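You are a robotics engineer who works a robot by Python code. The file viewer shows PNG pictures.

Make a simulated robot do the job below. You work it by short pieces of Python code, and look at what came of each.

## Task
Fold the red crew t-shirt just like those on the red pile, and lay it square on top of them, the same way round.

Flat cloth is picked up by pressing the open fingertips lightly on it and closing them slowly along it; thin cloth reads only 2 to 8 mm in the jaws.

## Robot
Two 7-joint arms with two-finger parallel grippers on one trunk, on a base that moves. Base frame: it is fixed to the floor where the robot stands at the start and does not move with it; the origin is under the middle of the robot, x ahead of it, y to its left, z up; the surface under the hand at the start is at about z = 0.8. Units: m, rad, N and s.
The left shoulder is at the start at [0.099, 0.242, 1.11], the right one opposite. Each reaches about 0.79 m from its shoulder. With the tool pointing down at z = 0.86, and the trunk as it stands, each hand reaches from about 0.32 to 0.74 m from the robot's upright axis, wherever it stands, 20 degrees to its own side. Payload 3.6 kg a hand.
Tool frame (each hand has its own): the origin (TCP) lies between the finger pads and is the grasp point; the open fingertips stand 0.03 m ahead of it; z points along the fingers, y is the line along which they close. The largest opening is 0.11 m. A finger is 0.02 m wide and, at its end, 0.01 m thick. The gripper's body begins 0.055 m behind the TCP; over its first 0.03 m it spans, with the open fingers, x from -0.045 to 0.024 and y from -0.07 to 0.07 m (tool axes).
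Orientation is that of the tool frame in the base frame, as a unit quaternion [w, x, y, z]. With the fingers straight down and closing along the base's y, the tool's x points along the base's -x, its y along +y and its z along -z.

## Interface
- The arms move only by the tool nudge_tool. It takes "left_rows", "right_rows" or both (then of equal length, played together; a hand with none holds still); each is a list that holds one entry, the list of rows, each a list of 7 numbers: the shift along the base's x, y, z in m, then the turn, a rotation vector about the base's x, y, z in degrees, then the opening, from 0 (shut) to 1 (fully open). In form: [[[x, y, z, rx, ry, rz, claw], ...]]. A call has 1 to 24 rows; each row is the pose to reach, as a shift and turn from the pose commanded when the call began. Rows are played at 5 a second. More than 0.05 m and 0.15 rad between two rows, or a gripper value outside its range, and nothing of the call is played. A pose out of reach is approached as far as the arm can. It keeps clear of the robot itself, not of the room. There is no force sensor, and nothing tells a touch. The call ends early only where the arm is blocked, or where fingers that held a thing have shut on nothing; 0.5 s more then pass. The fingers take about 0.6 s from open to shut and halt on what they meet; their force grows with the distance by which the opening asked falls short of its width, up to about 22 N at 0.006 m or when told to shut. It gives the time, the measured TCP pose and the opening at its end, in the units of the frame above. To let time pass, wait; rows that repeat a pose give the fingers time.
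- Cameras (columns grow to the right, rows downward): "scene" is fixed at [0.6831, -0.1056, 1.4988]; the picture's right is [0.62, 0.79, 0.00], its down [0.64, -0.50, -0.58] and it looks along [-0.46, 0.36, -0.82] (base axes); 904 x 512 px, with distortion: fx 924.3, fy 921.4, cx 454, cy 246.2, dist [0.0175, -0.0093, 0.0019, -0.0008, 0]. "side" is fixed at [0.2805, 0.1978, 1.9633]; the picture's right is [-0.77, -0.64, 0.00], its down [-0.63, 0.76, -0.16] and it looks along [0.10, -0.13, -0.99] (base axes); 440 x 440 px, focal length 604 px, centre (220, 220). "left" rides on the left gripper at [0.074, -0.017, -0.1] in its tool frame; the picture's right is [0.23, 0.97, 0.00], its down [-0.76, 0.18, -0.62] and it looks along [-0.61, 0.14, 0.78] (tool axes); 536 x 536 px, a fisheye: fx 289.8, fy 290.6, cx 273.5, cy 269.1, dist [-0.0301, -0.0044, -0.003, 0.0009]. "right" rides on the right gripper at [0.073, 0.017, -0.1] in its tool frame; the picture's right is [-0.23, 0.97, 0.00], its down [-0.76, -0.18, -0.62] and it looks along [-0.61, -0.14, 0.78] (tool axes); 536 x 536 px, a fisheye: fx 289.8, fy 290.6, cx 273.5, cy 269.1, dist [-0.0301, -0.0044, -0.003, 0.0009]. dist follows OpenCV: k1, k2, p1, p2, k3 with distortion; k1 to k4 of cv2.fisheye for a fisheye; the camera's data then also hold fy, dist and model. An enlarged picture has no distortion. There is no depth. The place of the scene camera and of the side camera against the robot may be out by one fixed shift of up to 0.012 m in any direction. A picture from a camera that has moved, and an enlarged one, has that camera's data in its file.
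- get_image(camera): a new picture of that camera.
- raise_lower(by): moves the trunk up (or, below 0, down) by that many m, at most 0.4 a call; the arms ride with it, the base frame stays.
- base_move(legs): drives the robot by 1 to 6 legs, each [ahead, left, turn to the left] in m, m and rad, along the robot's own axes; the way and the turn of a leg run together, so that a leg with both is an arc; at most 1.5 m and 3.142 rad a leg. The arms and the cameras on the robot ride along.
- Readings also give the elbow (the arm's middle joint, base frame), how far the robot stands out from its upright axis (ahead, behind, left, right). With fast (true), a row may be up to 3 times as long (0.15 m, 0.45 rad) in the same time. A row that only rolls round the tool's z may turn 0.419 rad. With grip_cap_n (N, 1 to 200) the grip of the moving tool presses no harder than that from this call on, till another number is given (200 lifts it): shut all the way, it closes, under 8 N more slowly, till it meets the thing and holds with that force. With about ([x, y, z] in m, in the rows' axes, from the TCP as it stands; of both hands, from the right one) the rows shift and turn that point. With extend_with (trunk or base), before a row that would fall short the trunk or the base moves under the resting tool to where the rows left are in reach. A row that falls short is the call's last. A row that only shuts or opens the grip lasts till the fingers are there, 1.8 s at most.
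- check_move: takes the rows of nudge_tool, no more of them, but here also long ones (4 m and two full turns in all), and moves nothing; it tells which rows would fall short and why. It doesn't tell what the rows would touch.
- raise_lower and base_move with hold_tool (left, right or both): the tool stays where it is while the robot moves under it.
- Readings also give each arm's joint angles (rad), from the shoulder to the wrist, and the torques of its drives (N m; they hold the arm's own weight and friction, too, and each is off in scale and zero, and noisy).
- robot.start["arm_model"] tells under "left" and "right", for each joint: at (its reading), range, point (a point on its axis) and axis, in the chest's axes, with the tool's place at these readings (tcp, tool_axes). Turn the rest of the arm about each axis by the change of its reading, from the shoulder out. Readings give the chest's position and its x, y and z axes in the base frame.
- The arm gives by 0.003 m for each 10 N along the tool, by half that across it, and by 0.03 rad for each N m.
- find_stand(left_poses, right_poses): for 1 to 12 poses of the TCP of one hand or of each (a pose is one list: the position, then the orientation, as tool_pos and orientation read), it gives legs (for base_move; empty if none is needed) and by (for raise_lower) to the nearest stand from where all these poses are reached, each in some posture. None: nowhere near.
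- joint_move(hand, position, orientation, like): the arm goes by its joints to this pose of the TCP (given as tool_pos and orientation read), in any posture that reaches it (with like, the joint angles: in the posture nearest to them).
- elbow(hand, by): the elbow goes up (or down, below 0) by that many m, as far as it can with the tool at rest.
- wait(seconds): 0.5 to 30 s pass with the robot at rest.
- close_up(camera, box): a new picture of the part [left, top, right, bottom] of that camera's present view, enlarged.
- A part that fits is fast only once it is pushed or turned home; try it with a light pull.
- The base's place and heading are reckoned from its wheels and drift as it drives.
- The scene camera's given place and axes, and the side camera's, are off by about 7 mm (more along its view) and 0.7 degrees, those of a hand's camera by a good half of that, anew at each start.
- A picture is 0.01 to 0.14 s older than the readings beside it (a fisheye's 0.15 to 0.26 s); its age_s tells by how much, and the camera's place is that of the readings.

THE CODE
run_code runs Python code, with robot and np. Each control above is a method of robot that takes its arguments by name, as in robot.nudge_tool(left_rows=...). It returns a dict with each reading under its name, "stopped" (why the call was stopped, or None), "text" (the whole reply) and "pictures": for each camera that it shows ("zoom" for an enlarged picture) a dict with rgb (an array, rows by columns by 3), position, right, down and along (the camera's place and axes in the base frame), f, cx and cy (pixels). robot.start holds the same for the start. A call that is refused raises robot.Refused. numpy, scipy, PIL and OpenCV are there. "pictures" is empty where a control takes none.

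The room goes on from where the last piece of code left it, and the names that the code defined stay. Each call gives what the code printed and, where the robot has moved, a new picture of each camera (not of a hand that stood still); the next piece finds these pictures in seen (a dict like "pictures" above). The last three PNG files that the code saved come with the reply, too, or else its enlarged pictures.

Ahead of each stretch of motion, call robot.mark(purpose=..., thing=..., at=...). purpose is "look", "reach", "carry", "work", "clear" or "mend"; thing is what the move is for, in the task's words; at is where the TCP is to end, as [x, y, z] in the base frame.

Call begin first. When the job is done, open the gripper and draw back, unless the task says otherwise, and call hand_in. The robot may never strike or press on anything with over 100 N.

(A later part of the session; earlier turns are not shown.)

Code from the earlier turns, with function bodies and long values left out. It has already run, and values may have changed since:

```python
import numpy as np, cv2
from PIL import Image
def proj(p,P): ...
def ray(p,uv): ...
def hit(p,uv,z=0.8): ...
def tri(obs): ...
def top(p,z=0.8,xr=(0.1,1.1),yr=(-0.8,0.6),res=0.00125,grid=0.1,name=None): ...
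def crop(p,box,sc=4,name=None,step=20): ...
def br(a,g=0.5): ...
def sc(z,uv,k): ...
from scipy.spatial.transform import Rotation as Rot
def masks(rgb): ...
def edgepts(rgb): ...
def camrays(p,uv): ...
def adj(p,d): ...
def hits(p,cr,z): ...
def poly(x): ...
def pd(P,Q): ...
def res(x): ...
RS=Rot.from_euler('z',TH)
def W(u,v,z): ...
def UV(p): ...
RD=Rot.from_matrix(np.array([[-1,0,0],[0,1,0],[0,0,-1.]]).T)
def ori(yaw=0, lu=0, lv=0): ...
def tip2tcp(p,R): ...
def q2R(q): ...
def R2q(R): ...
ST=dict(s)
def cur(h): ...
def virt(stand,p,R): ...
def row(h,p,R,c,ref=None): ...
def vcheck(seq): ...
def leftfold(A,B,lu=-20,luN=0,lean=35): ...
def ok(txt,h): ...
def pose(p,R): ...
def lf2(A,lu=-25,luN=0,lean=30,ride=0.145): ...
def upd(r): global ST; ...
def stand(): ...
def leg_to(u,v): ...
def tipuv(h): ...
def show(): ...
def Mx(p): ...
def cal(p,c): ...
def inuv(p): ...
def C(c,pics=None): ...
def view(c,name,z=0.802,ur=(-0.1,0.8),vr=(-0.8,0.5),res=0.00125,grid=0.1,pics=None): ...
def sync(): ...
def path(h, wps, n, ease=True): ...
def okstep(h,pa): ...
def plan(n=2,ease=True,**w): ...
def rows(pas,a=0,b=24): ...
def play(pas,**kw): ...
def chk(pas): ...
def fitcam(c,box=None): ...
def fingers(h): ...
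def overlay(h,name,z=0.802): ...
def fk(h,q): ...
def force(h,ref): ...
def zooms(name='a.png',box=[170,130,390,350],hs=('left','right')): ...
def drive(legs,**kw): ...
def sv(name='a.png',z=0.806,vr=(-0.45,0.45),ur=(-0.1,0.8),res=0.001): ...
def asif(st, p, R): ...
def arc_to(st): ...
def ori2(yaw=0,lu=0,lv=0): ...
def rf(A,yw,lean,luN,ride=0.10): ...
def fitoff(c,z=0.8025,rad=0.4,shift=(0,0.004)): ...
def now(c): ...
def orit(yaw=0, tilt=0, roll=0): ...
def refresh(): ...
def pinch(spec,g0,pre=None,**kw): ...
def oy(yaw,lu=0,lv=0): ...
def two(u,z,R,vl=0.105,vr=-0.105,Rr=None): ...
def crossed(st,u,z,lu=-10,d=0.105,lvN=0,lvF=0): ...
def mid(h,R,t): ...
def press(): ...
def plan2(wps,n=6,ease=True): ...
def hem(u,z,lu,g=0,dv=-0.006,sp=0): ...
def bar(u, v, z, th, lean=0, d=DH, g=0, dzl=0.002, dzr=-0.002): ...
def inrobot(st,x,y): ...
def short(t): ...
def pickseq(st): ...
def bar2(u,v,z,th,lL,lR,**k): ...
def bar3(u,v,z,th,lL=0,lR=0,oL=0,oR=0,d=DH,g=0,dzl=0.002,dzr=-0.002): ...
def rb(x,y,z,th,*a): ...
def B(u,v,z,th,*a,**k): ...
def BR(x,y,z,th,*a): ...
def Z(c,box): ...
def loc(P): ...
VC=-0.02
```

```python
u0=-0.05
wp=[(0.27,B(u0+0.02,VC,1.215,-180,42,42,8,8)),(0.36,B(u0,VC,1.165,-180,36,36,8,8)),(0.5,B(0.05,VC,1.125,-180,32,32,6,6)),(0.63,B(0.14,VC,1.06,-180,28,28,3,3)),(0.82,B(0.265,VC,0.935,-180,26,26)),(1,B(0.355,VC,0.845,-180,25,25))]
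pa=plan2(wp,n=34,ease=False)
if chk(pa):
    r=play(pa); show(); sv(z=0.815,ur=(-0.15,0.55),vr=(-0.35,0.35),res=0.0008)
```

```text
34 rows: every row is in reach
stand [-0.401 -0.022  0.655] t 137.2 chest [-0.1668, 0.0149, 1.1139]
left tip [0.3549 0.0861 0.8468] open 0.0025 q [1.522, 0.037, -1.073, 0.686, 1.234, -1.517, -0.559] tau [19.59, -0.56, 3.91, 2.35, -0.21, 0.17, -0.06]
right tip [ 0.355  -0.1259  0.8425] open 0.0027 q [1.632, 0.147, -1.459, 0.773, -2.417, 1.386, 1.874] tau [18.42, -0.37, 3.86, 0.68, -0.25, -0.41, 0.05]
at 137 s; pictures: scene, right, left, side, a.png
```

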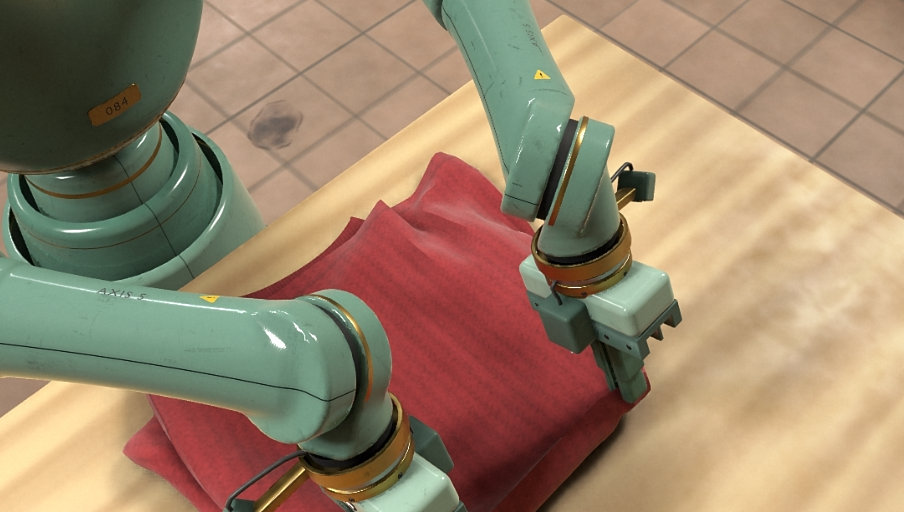

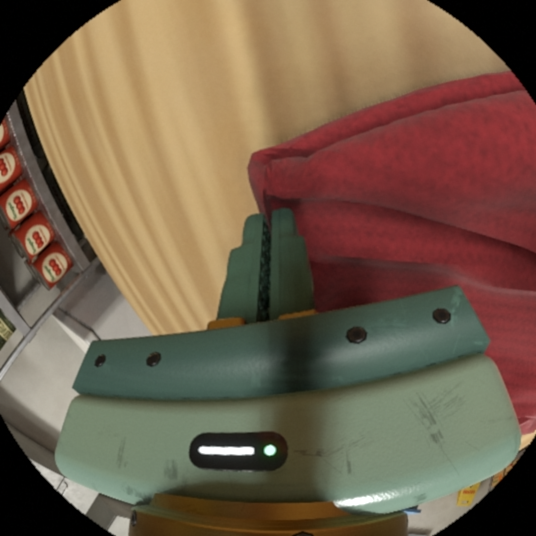

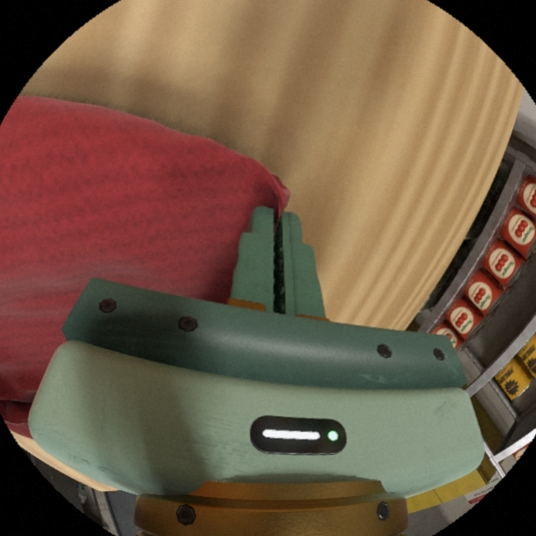

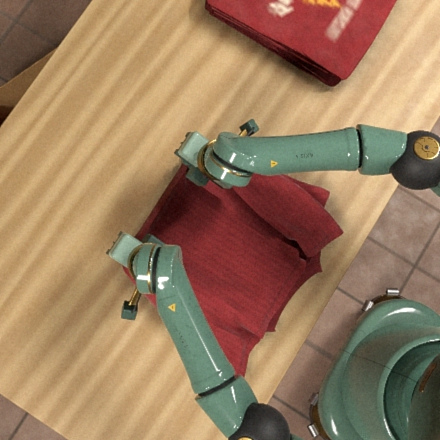

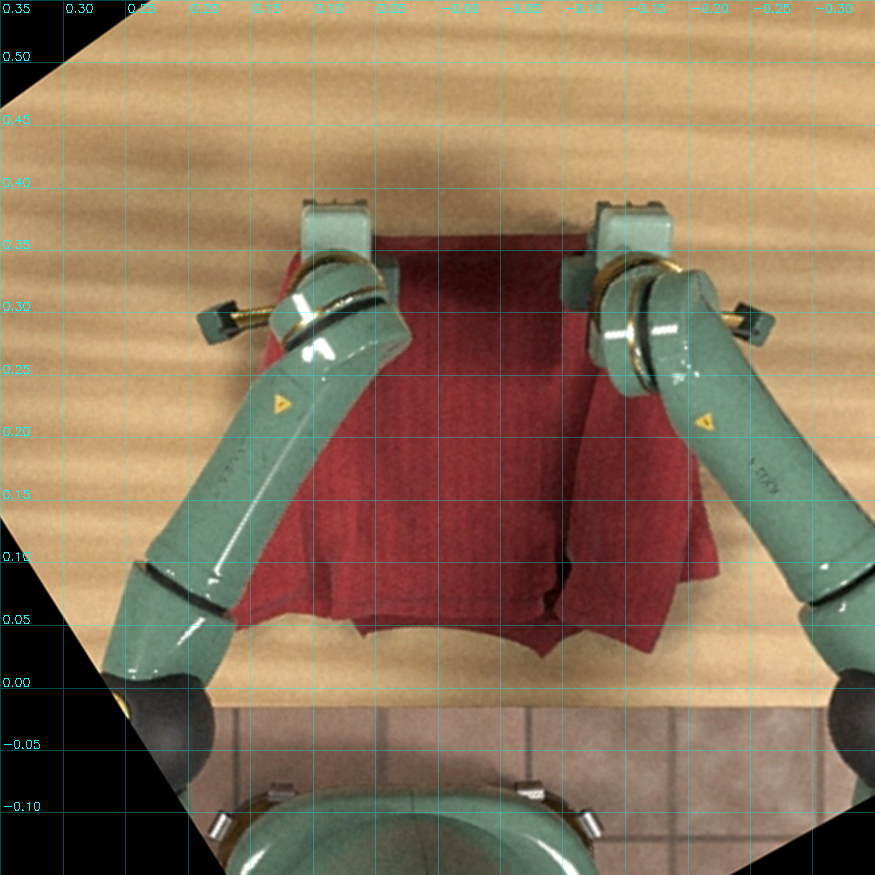

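```python
pa=plan(n=14,ease=False,left=[(0.18,(0.355,0.086,0.847),oy(-90,lu=-25),0.028),(0.4,(0.345,0.095,0.91),oy(-90,lu=-18),0.034),(1,(0.08,0.20,0.95),oy(-60),0.036)],
  right=[(0.18,(0.355,-0.126,0.843),oy(90,lu=-25),0.028),(0.4,(0.345,-0.135,0.91),oy(90,lu=-18),0.034),(1,(0.08,-0.24,0.95),oy(110),0.036)])
if chk(pa):
    r=play(pa); show(); sv(z=0.815,ur=(-0.1,0.45),vr=(-0.33,0.3),res=0.0006)
    Image.fromarray(br(robot.close_up(camera='scene',box=[80,110,680,512])['pictures']['zoom']['rgb'],0.7)).save('b.png')
```

```text
16 rows: every row is in reach
stand [-0.401 -0.022  0.655] t 141.6 chest [-0.1664, 0.0147, 1.1134]
left tip [0.0806 0.2001 0.9501] open 0.0343 q [1.651, 0.806, -1.187, 1.941, 2.464, -2.374, 0.941] tau [13.72, 1.15, 6.67, -0.65, 0.14, 0.01, -0.13]
right tip [ 0.0804 -0.24    0.9499] open 0.0343 q [1.913, 0.89, -1.518, 1.97, -2.143, 2.063, 1.625] tau [12.49, -1.0, 5.58, -1.38, 0.01, 0.09, 0.02]
at 142 s; pictures: scene, right, left, side, a.png, b.png
```

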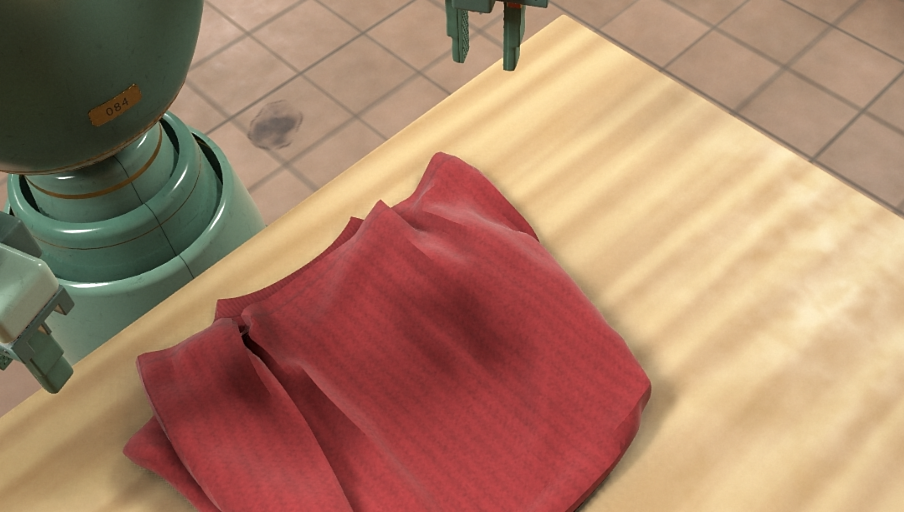

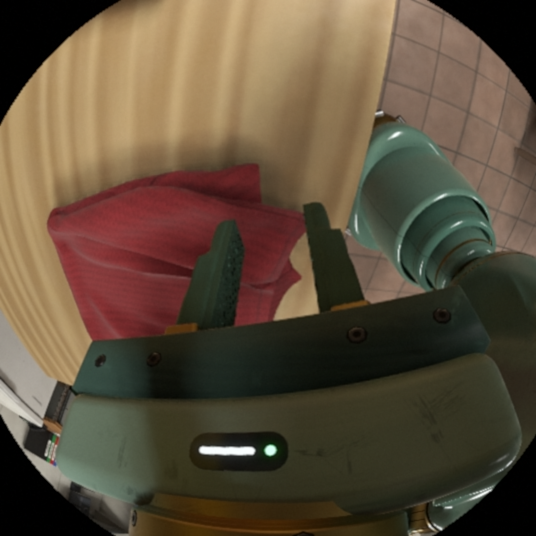

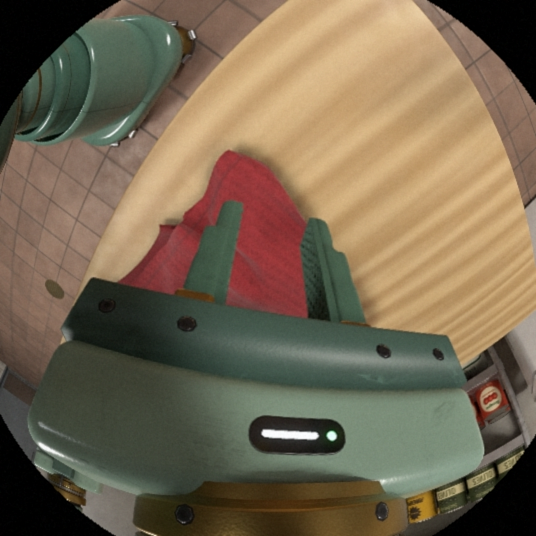

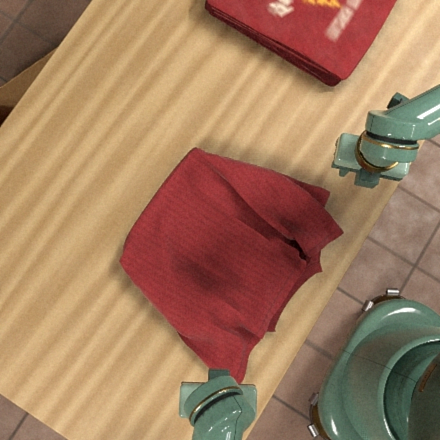

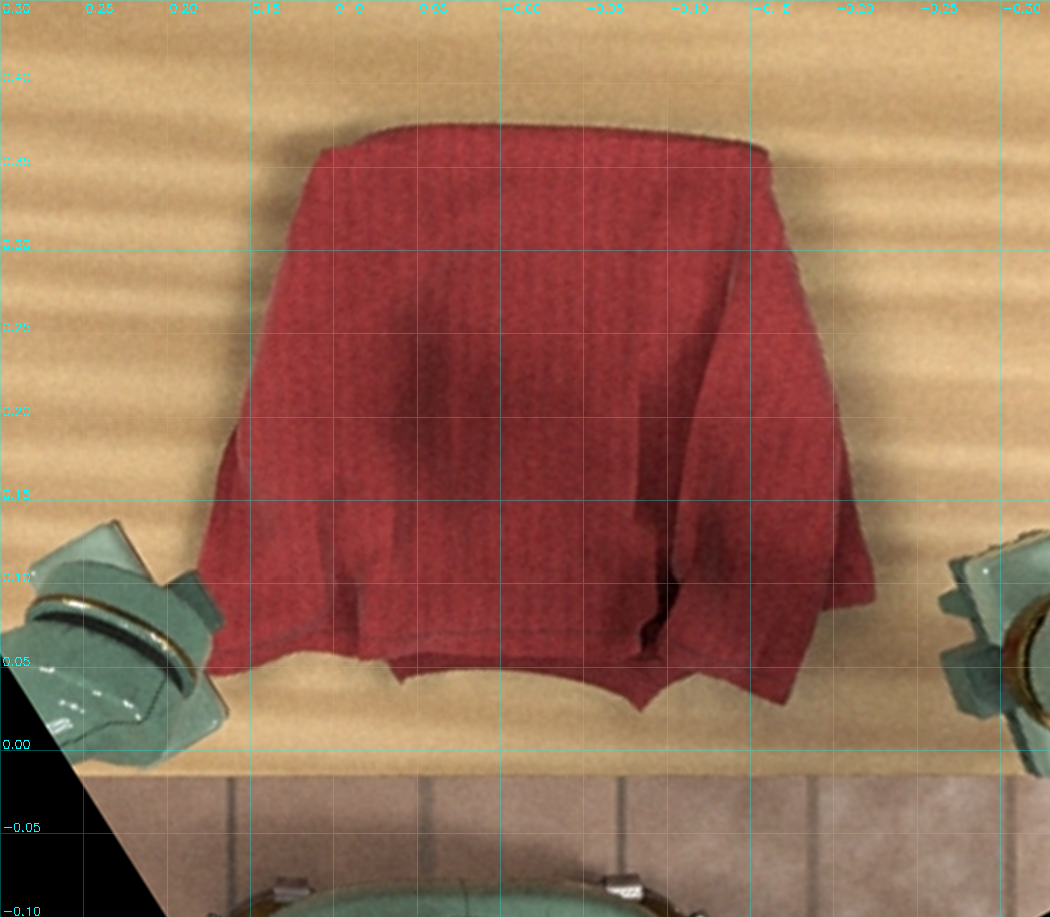

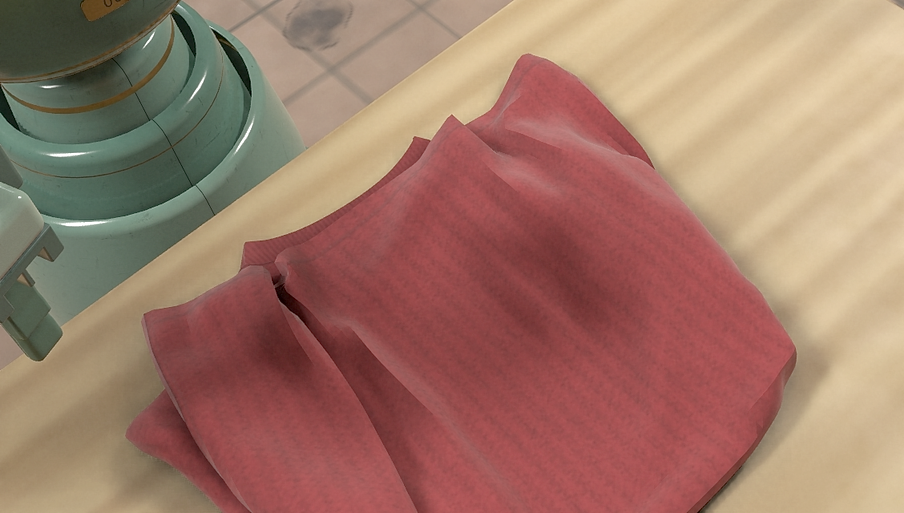

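```python
a=robot.close_up(camera='left',box=[130,120,330,320])['pictures']['zoom']['rgb']; b=robot.close_up(camera='right',box=[170,140,370,340])['pictures']['zoom']['rgb']
Image.fromarray(br(np.hstack([a,b]),0.7)).save('a.png')
Image.fromarray(br(robot.close_up(camera='scene',box=[100,270,320,480])['pictures']['zoom']['rgb'],0.7)).save('b.png')
Image.fromarray(br(robot.close_up(camera='scene',box=[340,130,560,260])['pictures']['zoom']['rgb'],0.7)).save('c.png')
L=now('left');R_=now('right');S=now('scene');SD=now('side')
print('right corner',tri([(S,(137,355)),(SD,(343.5,233))]),tri([(S,(137,355)),(R_,(310,213))]))
print('left corner',tri([(S,(438,152)),(L,(228,151))]))
print('right shoulder',tri([(S,(122,451)),(SD,(329,191)),(R_,(258,164))]))
```

```text
right corner (array([ 0.02607063, -0.16859123,  0.81407472]), [np.float64(0.0008651977329051356), np.float64(0.0008651977329051469)]) (array([ 0.02567063, -0.17257456,  0.80259602]), [np.float64(0.007945013193327053), np.float64(0.007945013193327032)])
left corner (array([0.04932897, 0.1713342 , 0.8174492 ]), [np.float64(0.001876214760741791), np.float64(0.0018762147607418263)])
right shoulder (array([ 0.0908416 , -0.22716362,  0.80895394]), [np.float64(0.0024215437366060344), np.float64(0.0003687756142339686), np.float64(0.0024239685265193545)])
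at 142 s; pictures: a.png, b.png, c.png
```

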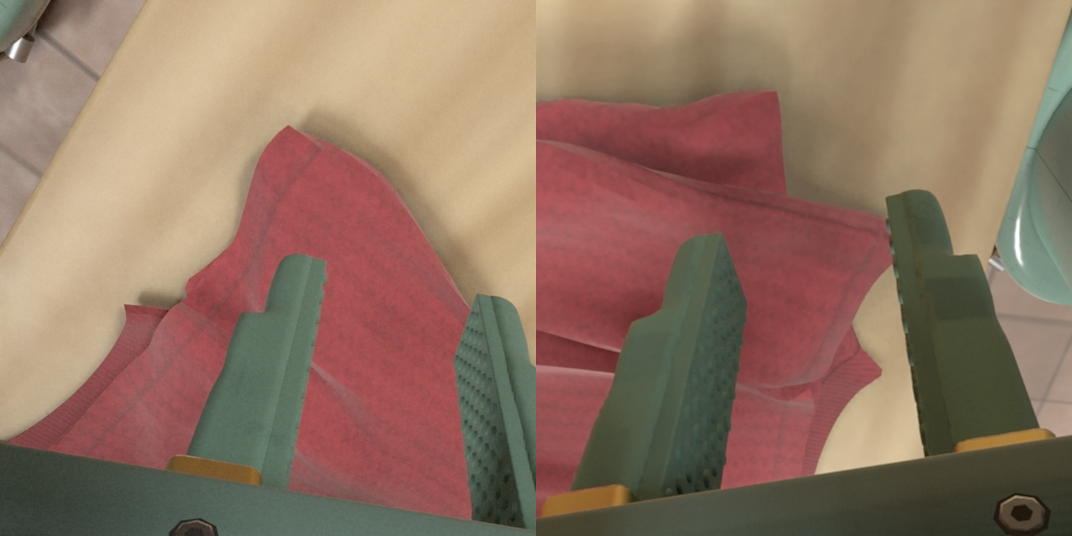

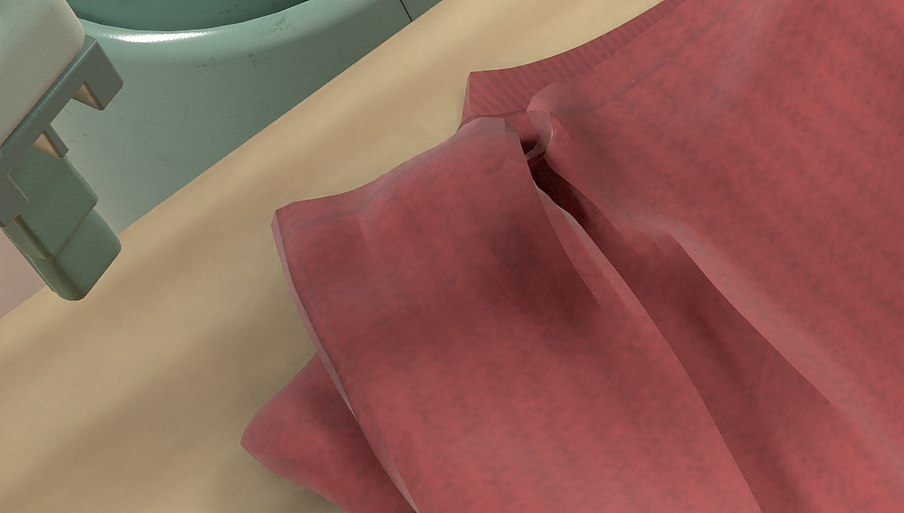

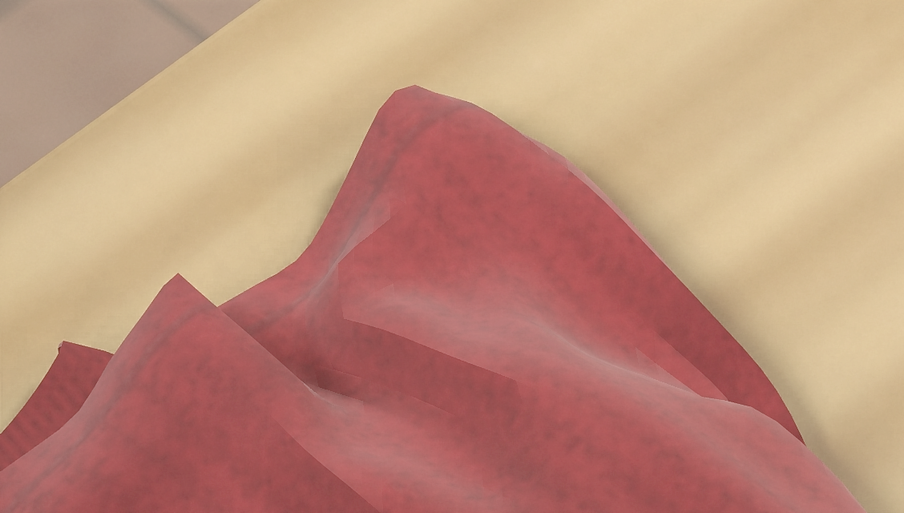

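```python
robot.mark(purpose='mend',thing='hem corners of the red t-shirt, to open it out',at=[float(a) for a in W(0.07,0.145,0.835)])
RLh=oy(-168); RRh=oy(159)
pa=plan(n=10,left=[(0.75,(0.069,0.147,0.865),oy(-160),0.036),(1,(0.069,0.145,0.835),RLh,0.036)],right=[(0.75,(0.05,-0.152,0.865),oy(155),0.036),(1,(0.05,-0.15,0.835),RRh,0.036)])
if chk(pa):
    r=play(pa); show(); refresh(); REF=dict(ST)
    Image.fromarray(np.hstack([overlay('left',None,0.81),overlay('right',None,0.808)])).save('a.png')
```

```text
22 rows: every row is in reach
stand [-0.401 -0.022  0.655] t 146.4 chest [-0.1673, 0.0149, 1.114]
left tip [0.0689 0.1451 0.8353] open 0.0343 q [1.211, 0.609, -1.026, 1.953, 2.122, -2.435, -0.86] tau [13.13, 2.19, 6.29, 2.02, 0.04, 0.11, -0.05]
right tip [ 0.0499 -0.1497  0.835 ] open 0.0343 q [1.719, 0.66, -1.665, 2.023, -2.234, 1.775, 1.206] tau [12.63, 0.72, 5.75, 0.26, -0.11, 0.04, 0.12]
at 146 s; pictures: scene, right, left, side, a.png
```

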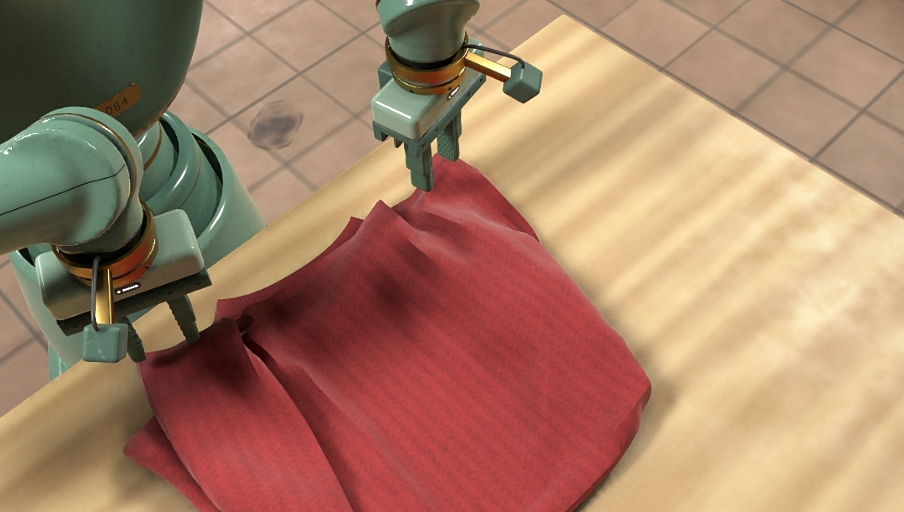

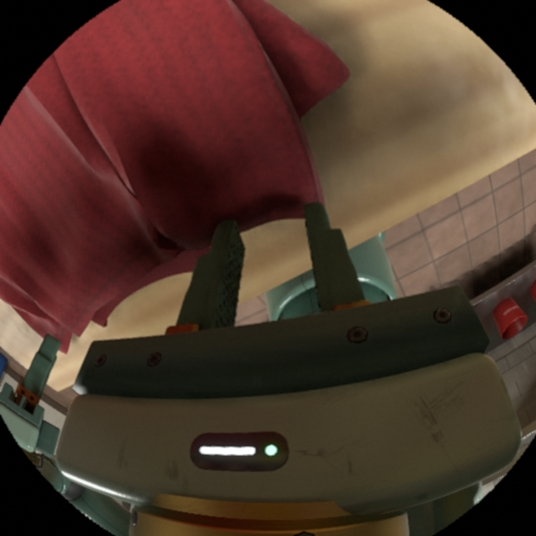

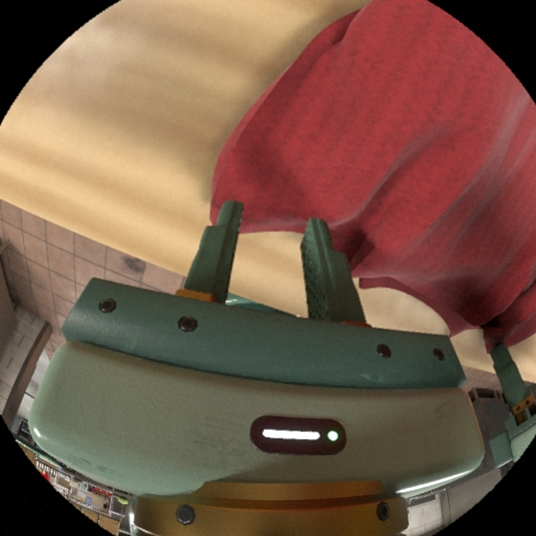

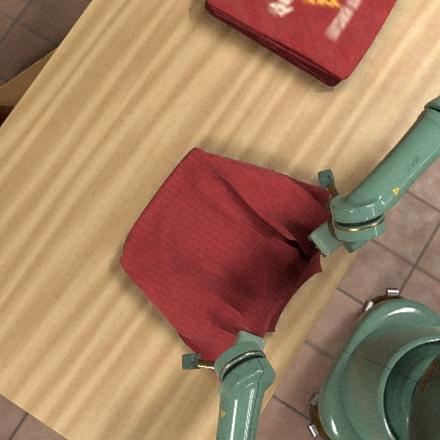

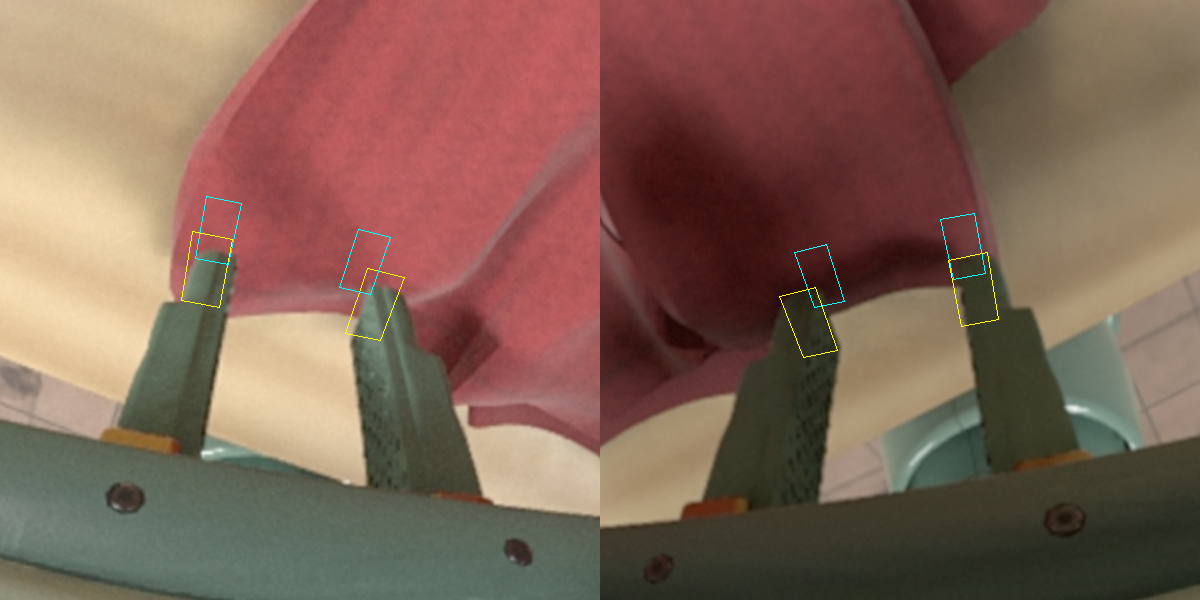

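```python
pa=plan(n=3,left=[(1,(0.069,0.148,0.8065),RLh,0.036)],right=[(1,(0.053,-0.151,0.802),RRh,0.036)])
r=play(pa); show(); print([force(h,REF) for h in('left','right')],press()); zooms()
```

```text
stand [-0.401 -0.022  0.655] t 147.9 chest [-0.1682, 0.0147, 1.1141]
left tip [0.0686 0.1487 0.8081] open 0.0342 q [1.121, 0.6, -0.995, 1.932, 2.012, -2.405, -0.934] tau [11.65, 2.13, 5.03, 1.52, 0.01, 0.06, -0.06]
right tip [ 0.0528 -0.1497  0.8054] open 0.0338 q [1.655, 0.658, -1.688, 1.993, -2.279, 1.71, 1.215] tau [9.11, 0.56, 2.95, 0.05, 0.01, 0.28, 0.06]
[array([-0.2,  0. ,  4.3]), array([0.8, 0.5, 8.8])] {'left': 0.0016, 'right': 0.0034}
at 148 s; pictures: scene, right, left, side, a.png
```

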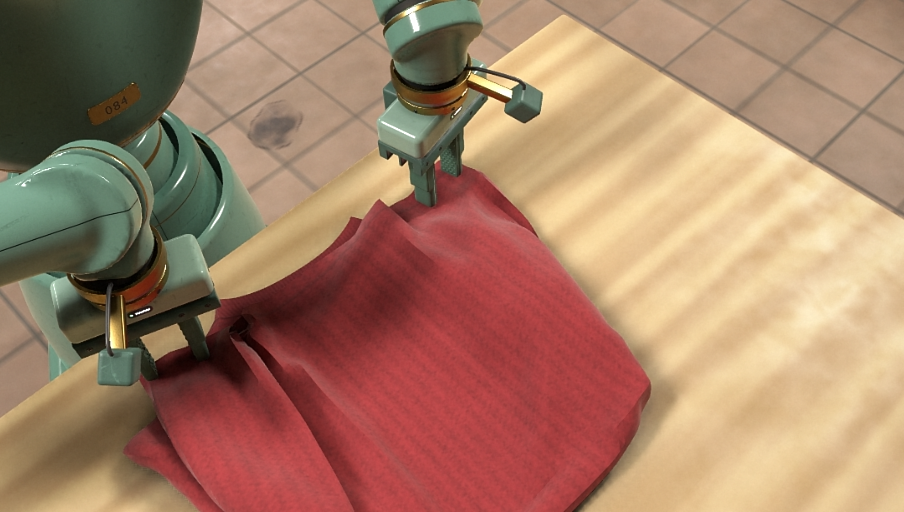

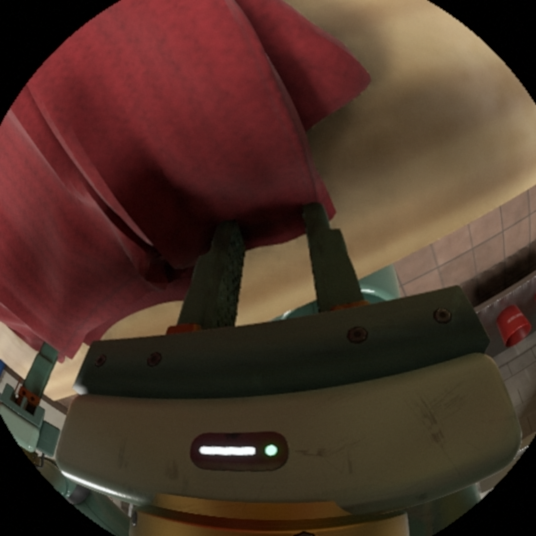

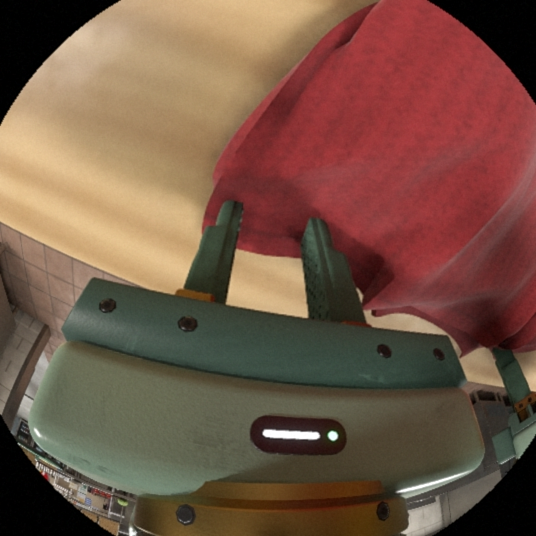

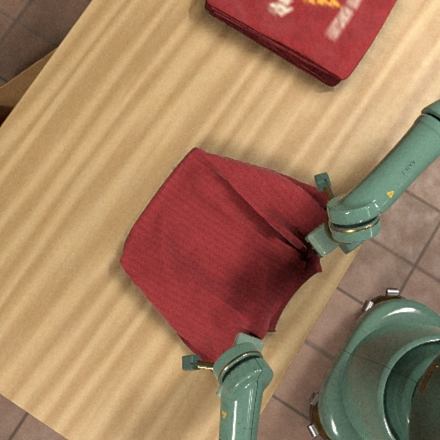

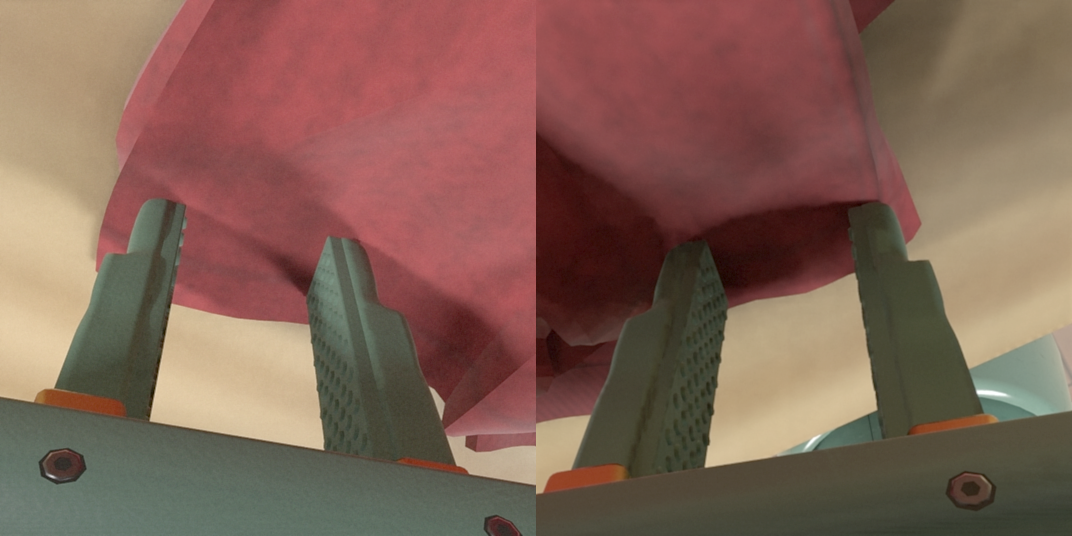

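```python
r=pinch({'left':(0,0,0),'right':(-0.005,-0.008,-0.0008)},0.036,pre={'left':-0.001,'right':0.0008}); show(); print([force(h,REF) for h in('left','right')],press()); zooms()
```

```text
stand [-0.401 -0.022  0.655] t 153.4 chest [-0.1677, 0.0144, 1.114]
left tip [0.0688 0.1484 0.8081] open 0.004 q [1.117, 0.602, -0.991, 1.937, 2.007, -2.402, -0.942] tau [10.11, 2.59, 4.5, 1.34, -0.01, 0.08, -0.09]
right tip [ 0.0475 -0.1587  0.8029] open 0.0025 q [1.651, 0.686, -1.695, 2.021, -2.288, 1.71, 1.215] tau [11.31, 0.19, 5.0, 0.58, 0.03, 0.17, 0.04]
[array([-0. , -0.1,  7.1]), array([ 0.9, -0.2,  2.4])] {'left': 0.0026, 'right': 0.0009}
at 154 s; pictures: scene, right, left, side, a.png
```

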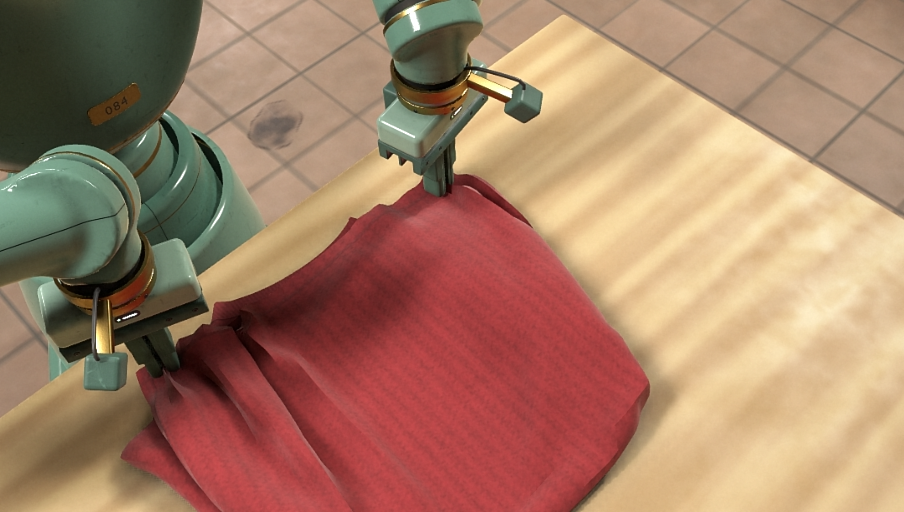

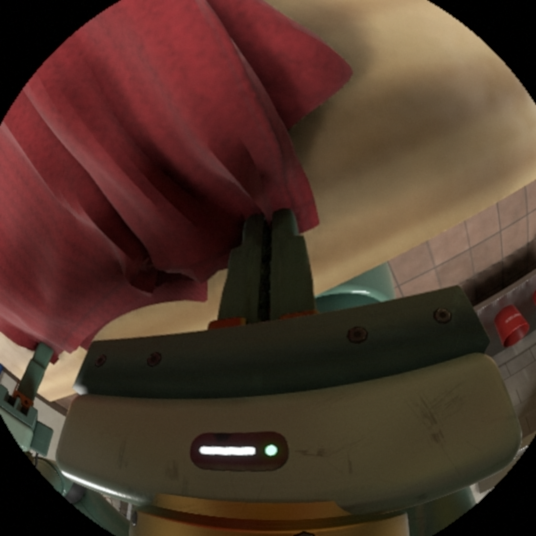

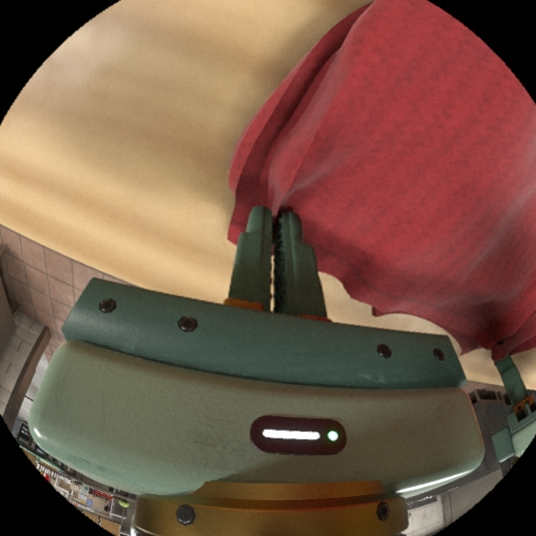

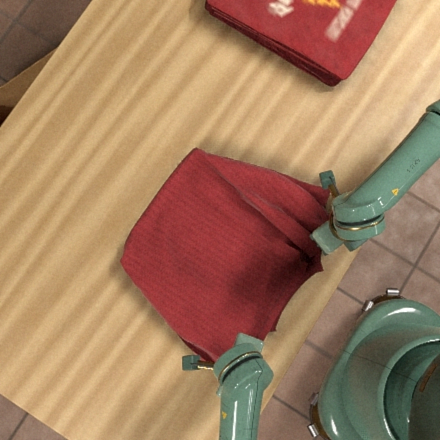

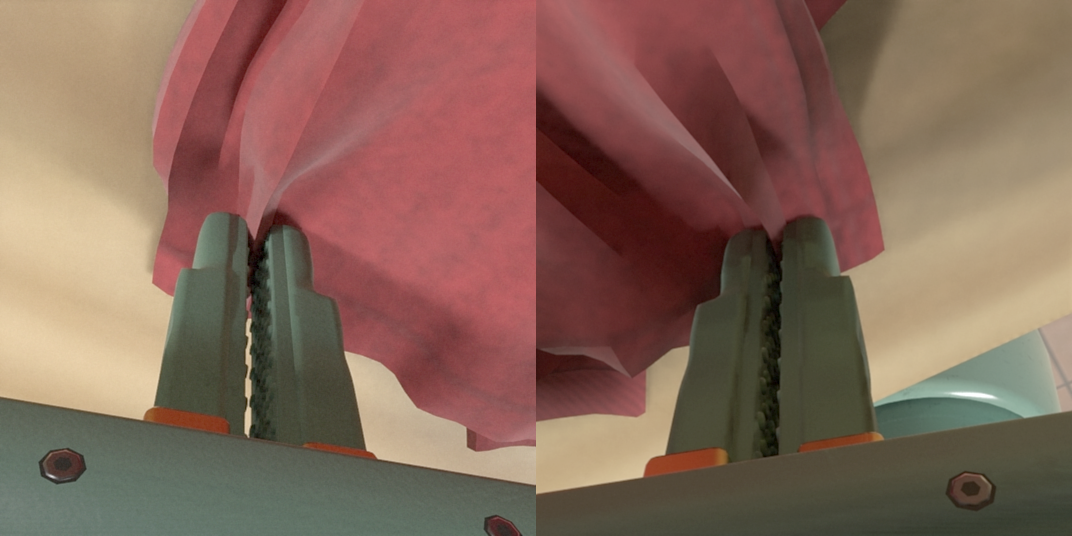

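```python
VC=-0.015
def hc(u,z,w,yw,lu=0,lo=0,g=0,vc=None,du=0):
    vc=VC if vc is None else vc
    return dict(left=((u+du,vc+w,z+0.002),ori(yaw=-yw,lu=lu,lv=lo),g),right=((u-du,vc-w,z-0.002),ori(yaw=yw,lu=lu,lv=-lo),g))
pa=plan2([(0.3,hc(0.075,0.88,0.16,163,du=0.008)),(1,hc(0.24,1.05,0.182,150,lu=-8))],n=13)
if chk(pa):
    r=play(pa); show(); sv(z=0.81,ur=(-0.1,0.5),vr=(-0.35,0.32),res=0.0007)
```

```text
13 rows: every row is in reach
stand [-0.401 -0.022  0.655] t 157.2 chest [-0.1665, 0.0146, 1.1129]
left tip [0.2409 0.1663 1.0517] open 0.0039 q [1.88, 0.367, -1.127, 1.108, 2.3, -2.485, -0.974] tau [18.19, 0.57, 5.88, 0.61, -0.19, 0.09, -0.06]
right tip [ 0.2396 -0.1966  1.0481] open 0.0025 q [2.147, 0.452, -1.662, 1.173, -2.073, 2.023, 0.585] tau [16.03, -0.1, 5.16, -1.96, -0.16, -0.15, 0.05]
at 157 s; pictures: scene, right, left, side, a.png
```

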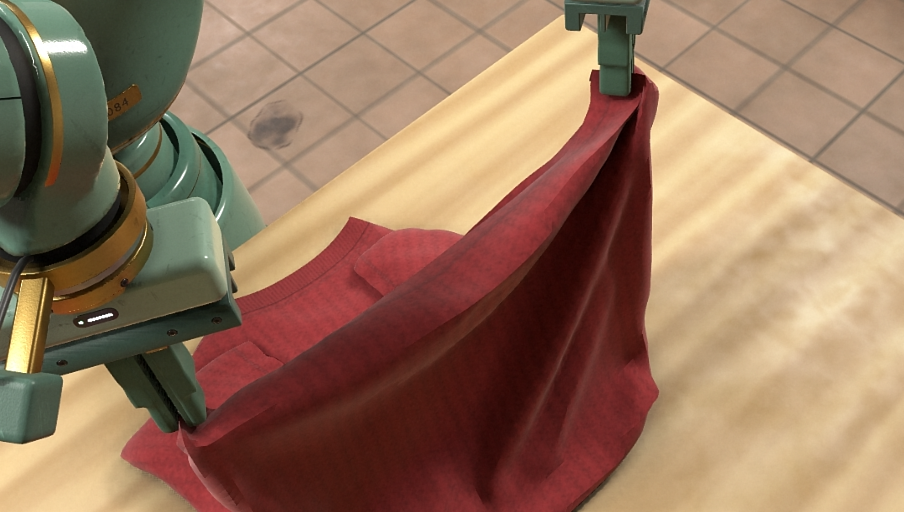

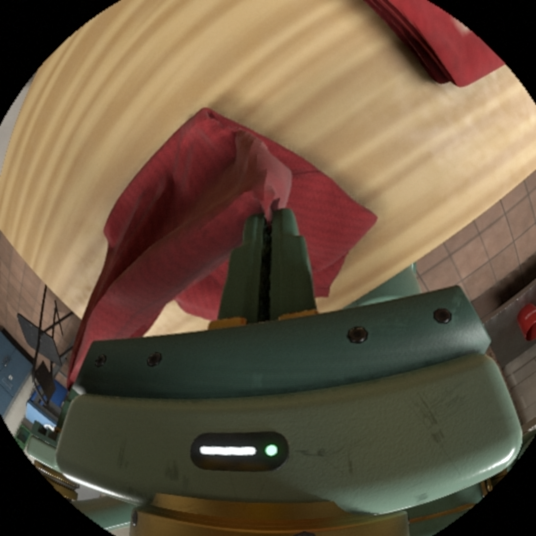

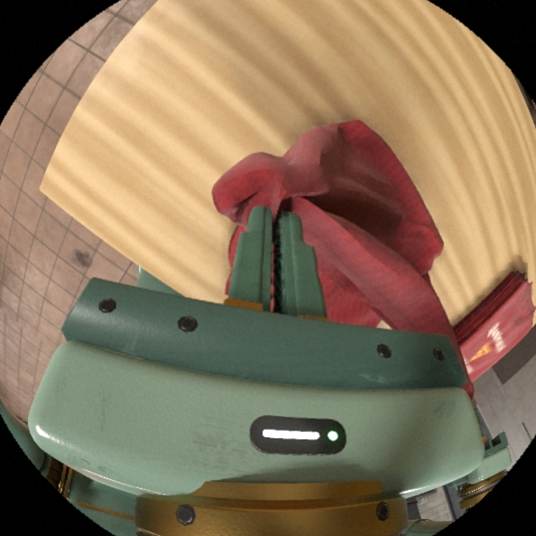

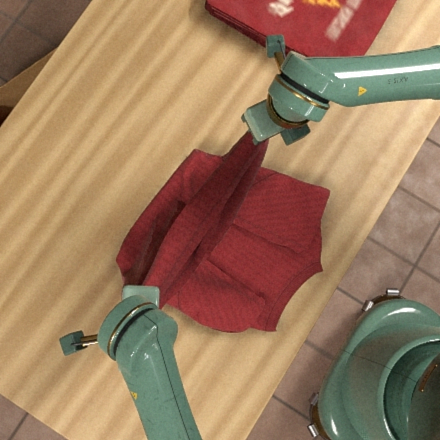

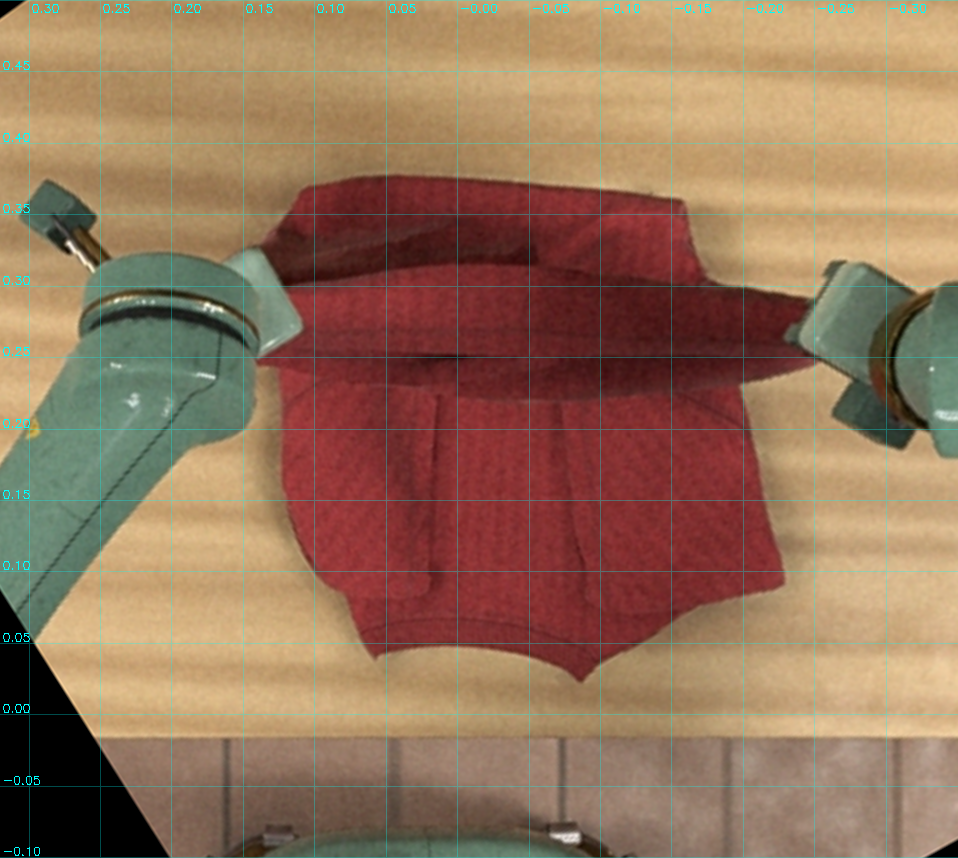

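```python
def hct(u,z,w,yw,tilt,lo=0,g=0,vc=None):
    # yaw first, then lean toward the robot (tilt) and outward (lo)
    vc=VC if vc is None else vc
    f=lambda s_: RS*Rot.from_euler('x',-s_*lo,degrees=True)*Rot.from_euler('y',-tilt,degrees=True)*Rot.from_euler('z',-s_*yw,degrees=True)*RD
    return dict(left=((u,vc+w,z+0.003),f(1),g),right=((u,vc-w,z-0.002),f(-1),g))
T0=stand(); T1=(-0.175,VC,0)
for ue,yw,tl in[(0.635,110,50),(0.635,130,50),(0.625,100,48),(0.625,90,48)]:
    seq=[(T0,hct(0.25,1.05,0.2,145,10)),(T1,hct(0.58,0.97,0.19,135,35)),(T1,hct(ue,0.89,0.17,125,tl)),(T1,hct(ue,0.89,0.12,(125+yw)/2,tl,6)),(T1,hct(ue,0.84,0.08,yw,tl,12))]
    print(ue,yw,tl,short(vcheck(seq)['text']))
pa=plan2([(1,hct(0.25,1.05,0.2,147,10))],n=4)
if chk(pa):
    r=play(pa); show(); print([force(h,REF) for h in('left','right')])
```

```text
0.635 110 50 every row is in reach
0.635 130 50 every row is in reach
0.625 100 48 every row is in reach
0.625 90 48 every row is in reach
4 rows: every row is in reach
stand [-0.401 -0.022  0.655] t 159.2 chest [-0.1666, 0.0147, 1.1129]
left tip [0.2512 0.1847 1.0528] open 0.0039 q [1.864, 0.393, -1.096, 1.105, 2.225, -2.454, -0.995] tau [18.28, 1.03, 5.65, 0.4, -0.26, -0.12, -0.05]
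right tip [ 0.2504 -0.2143  1.0475] open 0.0025 q [2.138, 0.482, -1.658, 1.166, -2.091, 1.991, 0.613] tau [16.62, 0.47, 4.6, -2.4, -0.31, -0.12, 0.05]
[array([-1.3, -0.9, -5.1]), array([-0. ,  2.1, -4.5])]
at 159 s; pictures: scene, right, left, side
```

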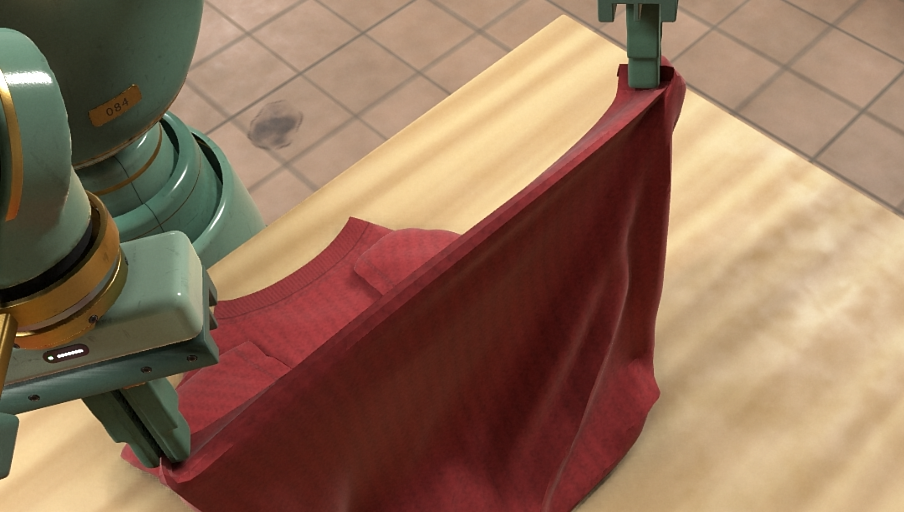

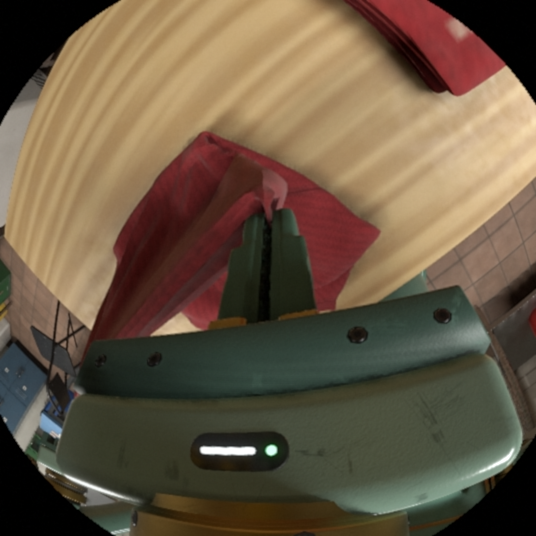

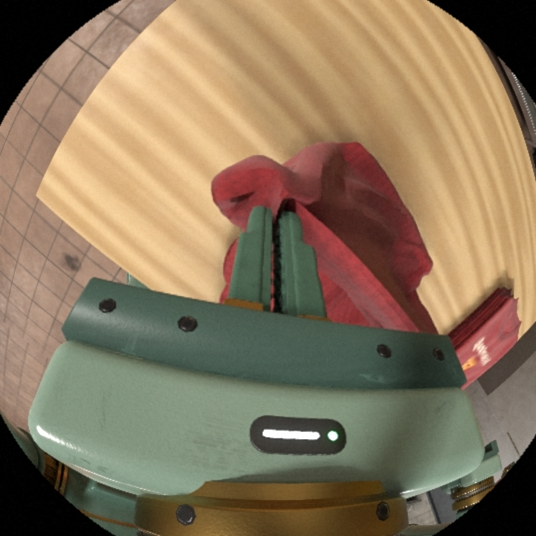

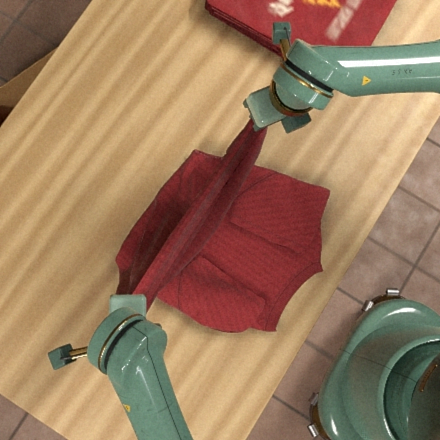

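```python
robot.mark(purpose='mend',thing='hem half of the red t-shirt, laid out and its sides folded in again',at=[float(a) for a in W(0.62,0.07,0.86)])
st=stand(); r=drive([leg_to(-0.175,st[1]-0.003)]); show()
VH=-0.028
pa=plan2([(0.5,hct(0.575,0.97,0.196,138,32,vc=VH)),(1,hct(0.635,0.885,0.185,128,48,vc=VH))],n=10)
if chk(pa):
    r=play(pa); show(); sv(z=0.81,ur=(-0.05,0.75),vr=(-0.38,0.35),res=0.0008)
```

```text
stand [-0.176 -0.024  0.884] t 164.0 chest [0.0553, 0.0397, 1.1126]
left tip [0.475  0.1825 1.053 ] open 0.0039 q [1.864, 0.393, -1.096, 1.105, 2.225, -2.454, -0.995] tau [17.75, 1.69, 5.61, 0.64, -0.41, -0.09, -0.03]
right tip [ 0.4735 -0.2172  1.048 ] open 0.0025 q [2.14, 0.483, -1.658, 1.164, -2.091, 1.991, 0.611] tau [16.01, 0.13, 4.97, -1.81, -0.37, -0.29, 0.16]
10 rows: every row is in reach
stand [-0.176 -0.024  0.884] t 166.7 chest [0.0556, 0.0398, 1.1125]
left tip [0.6349 0.1564 0.8883] open 0.0037 q [1.44, 0.272, -1.049, 0.958, 0.894, -1.168, -1.258] tau [18.44, 1.41, 5.28, 2.88, -0.41, 0.36, -0.05]
right tip [ 0.6351 -0.2132  0.8825] open 0.0024 q [1.595, 0.412, -1.452, 1.026, -2.625, 1.019, 1.499] tau [17.84, 0.97, 4.84, 1.08, -0.45, -0.55, 0.03]
at 167 s; pictures: scene, right, left, side, a.png
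```

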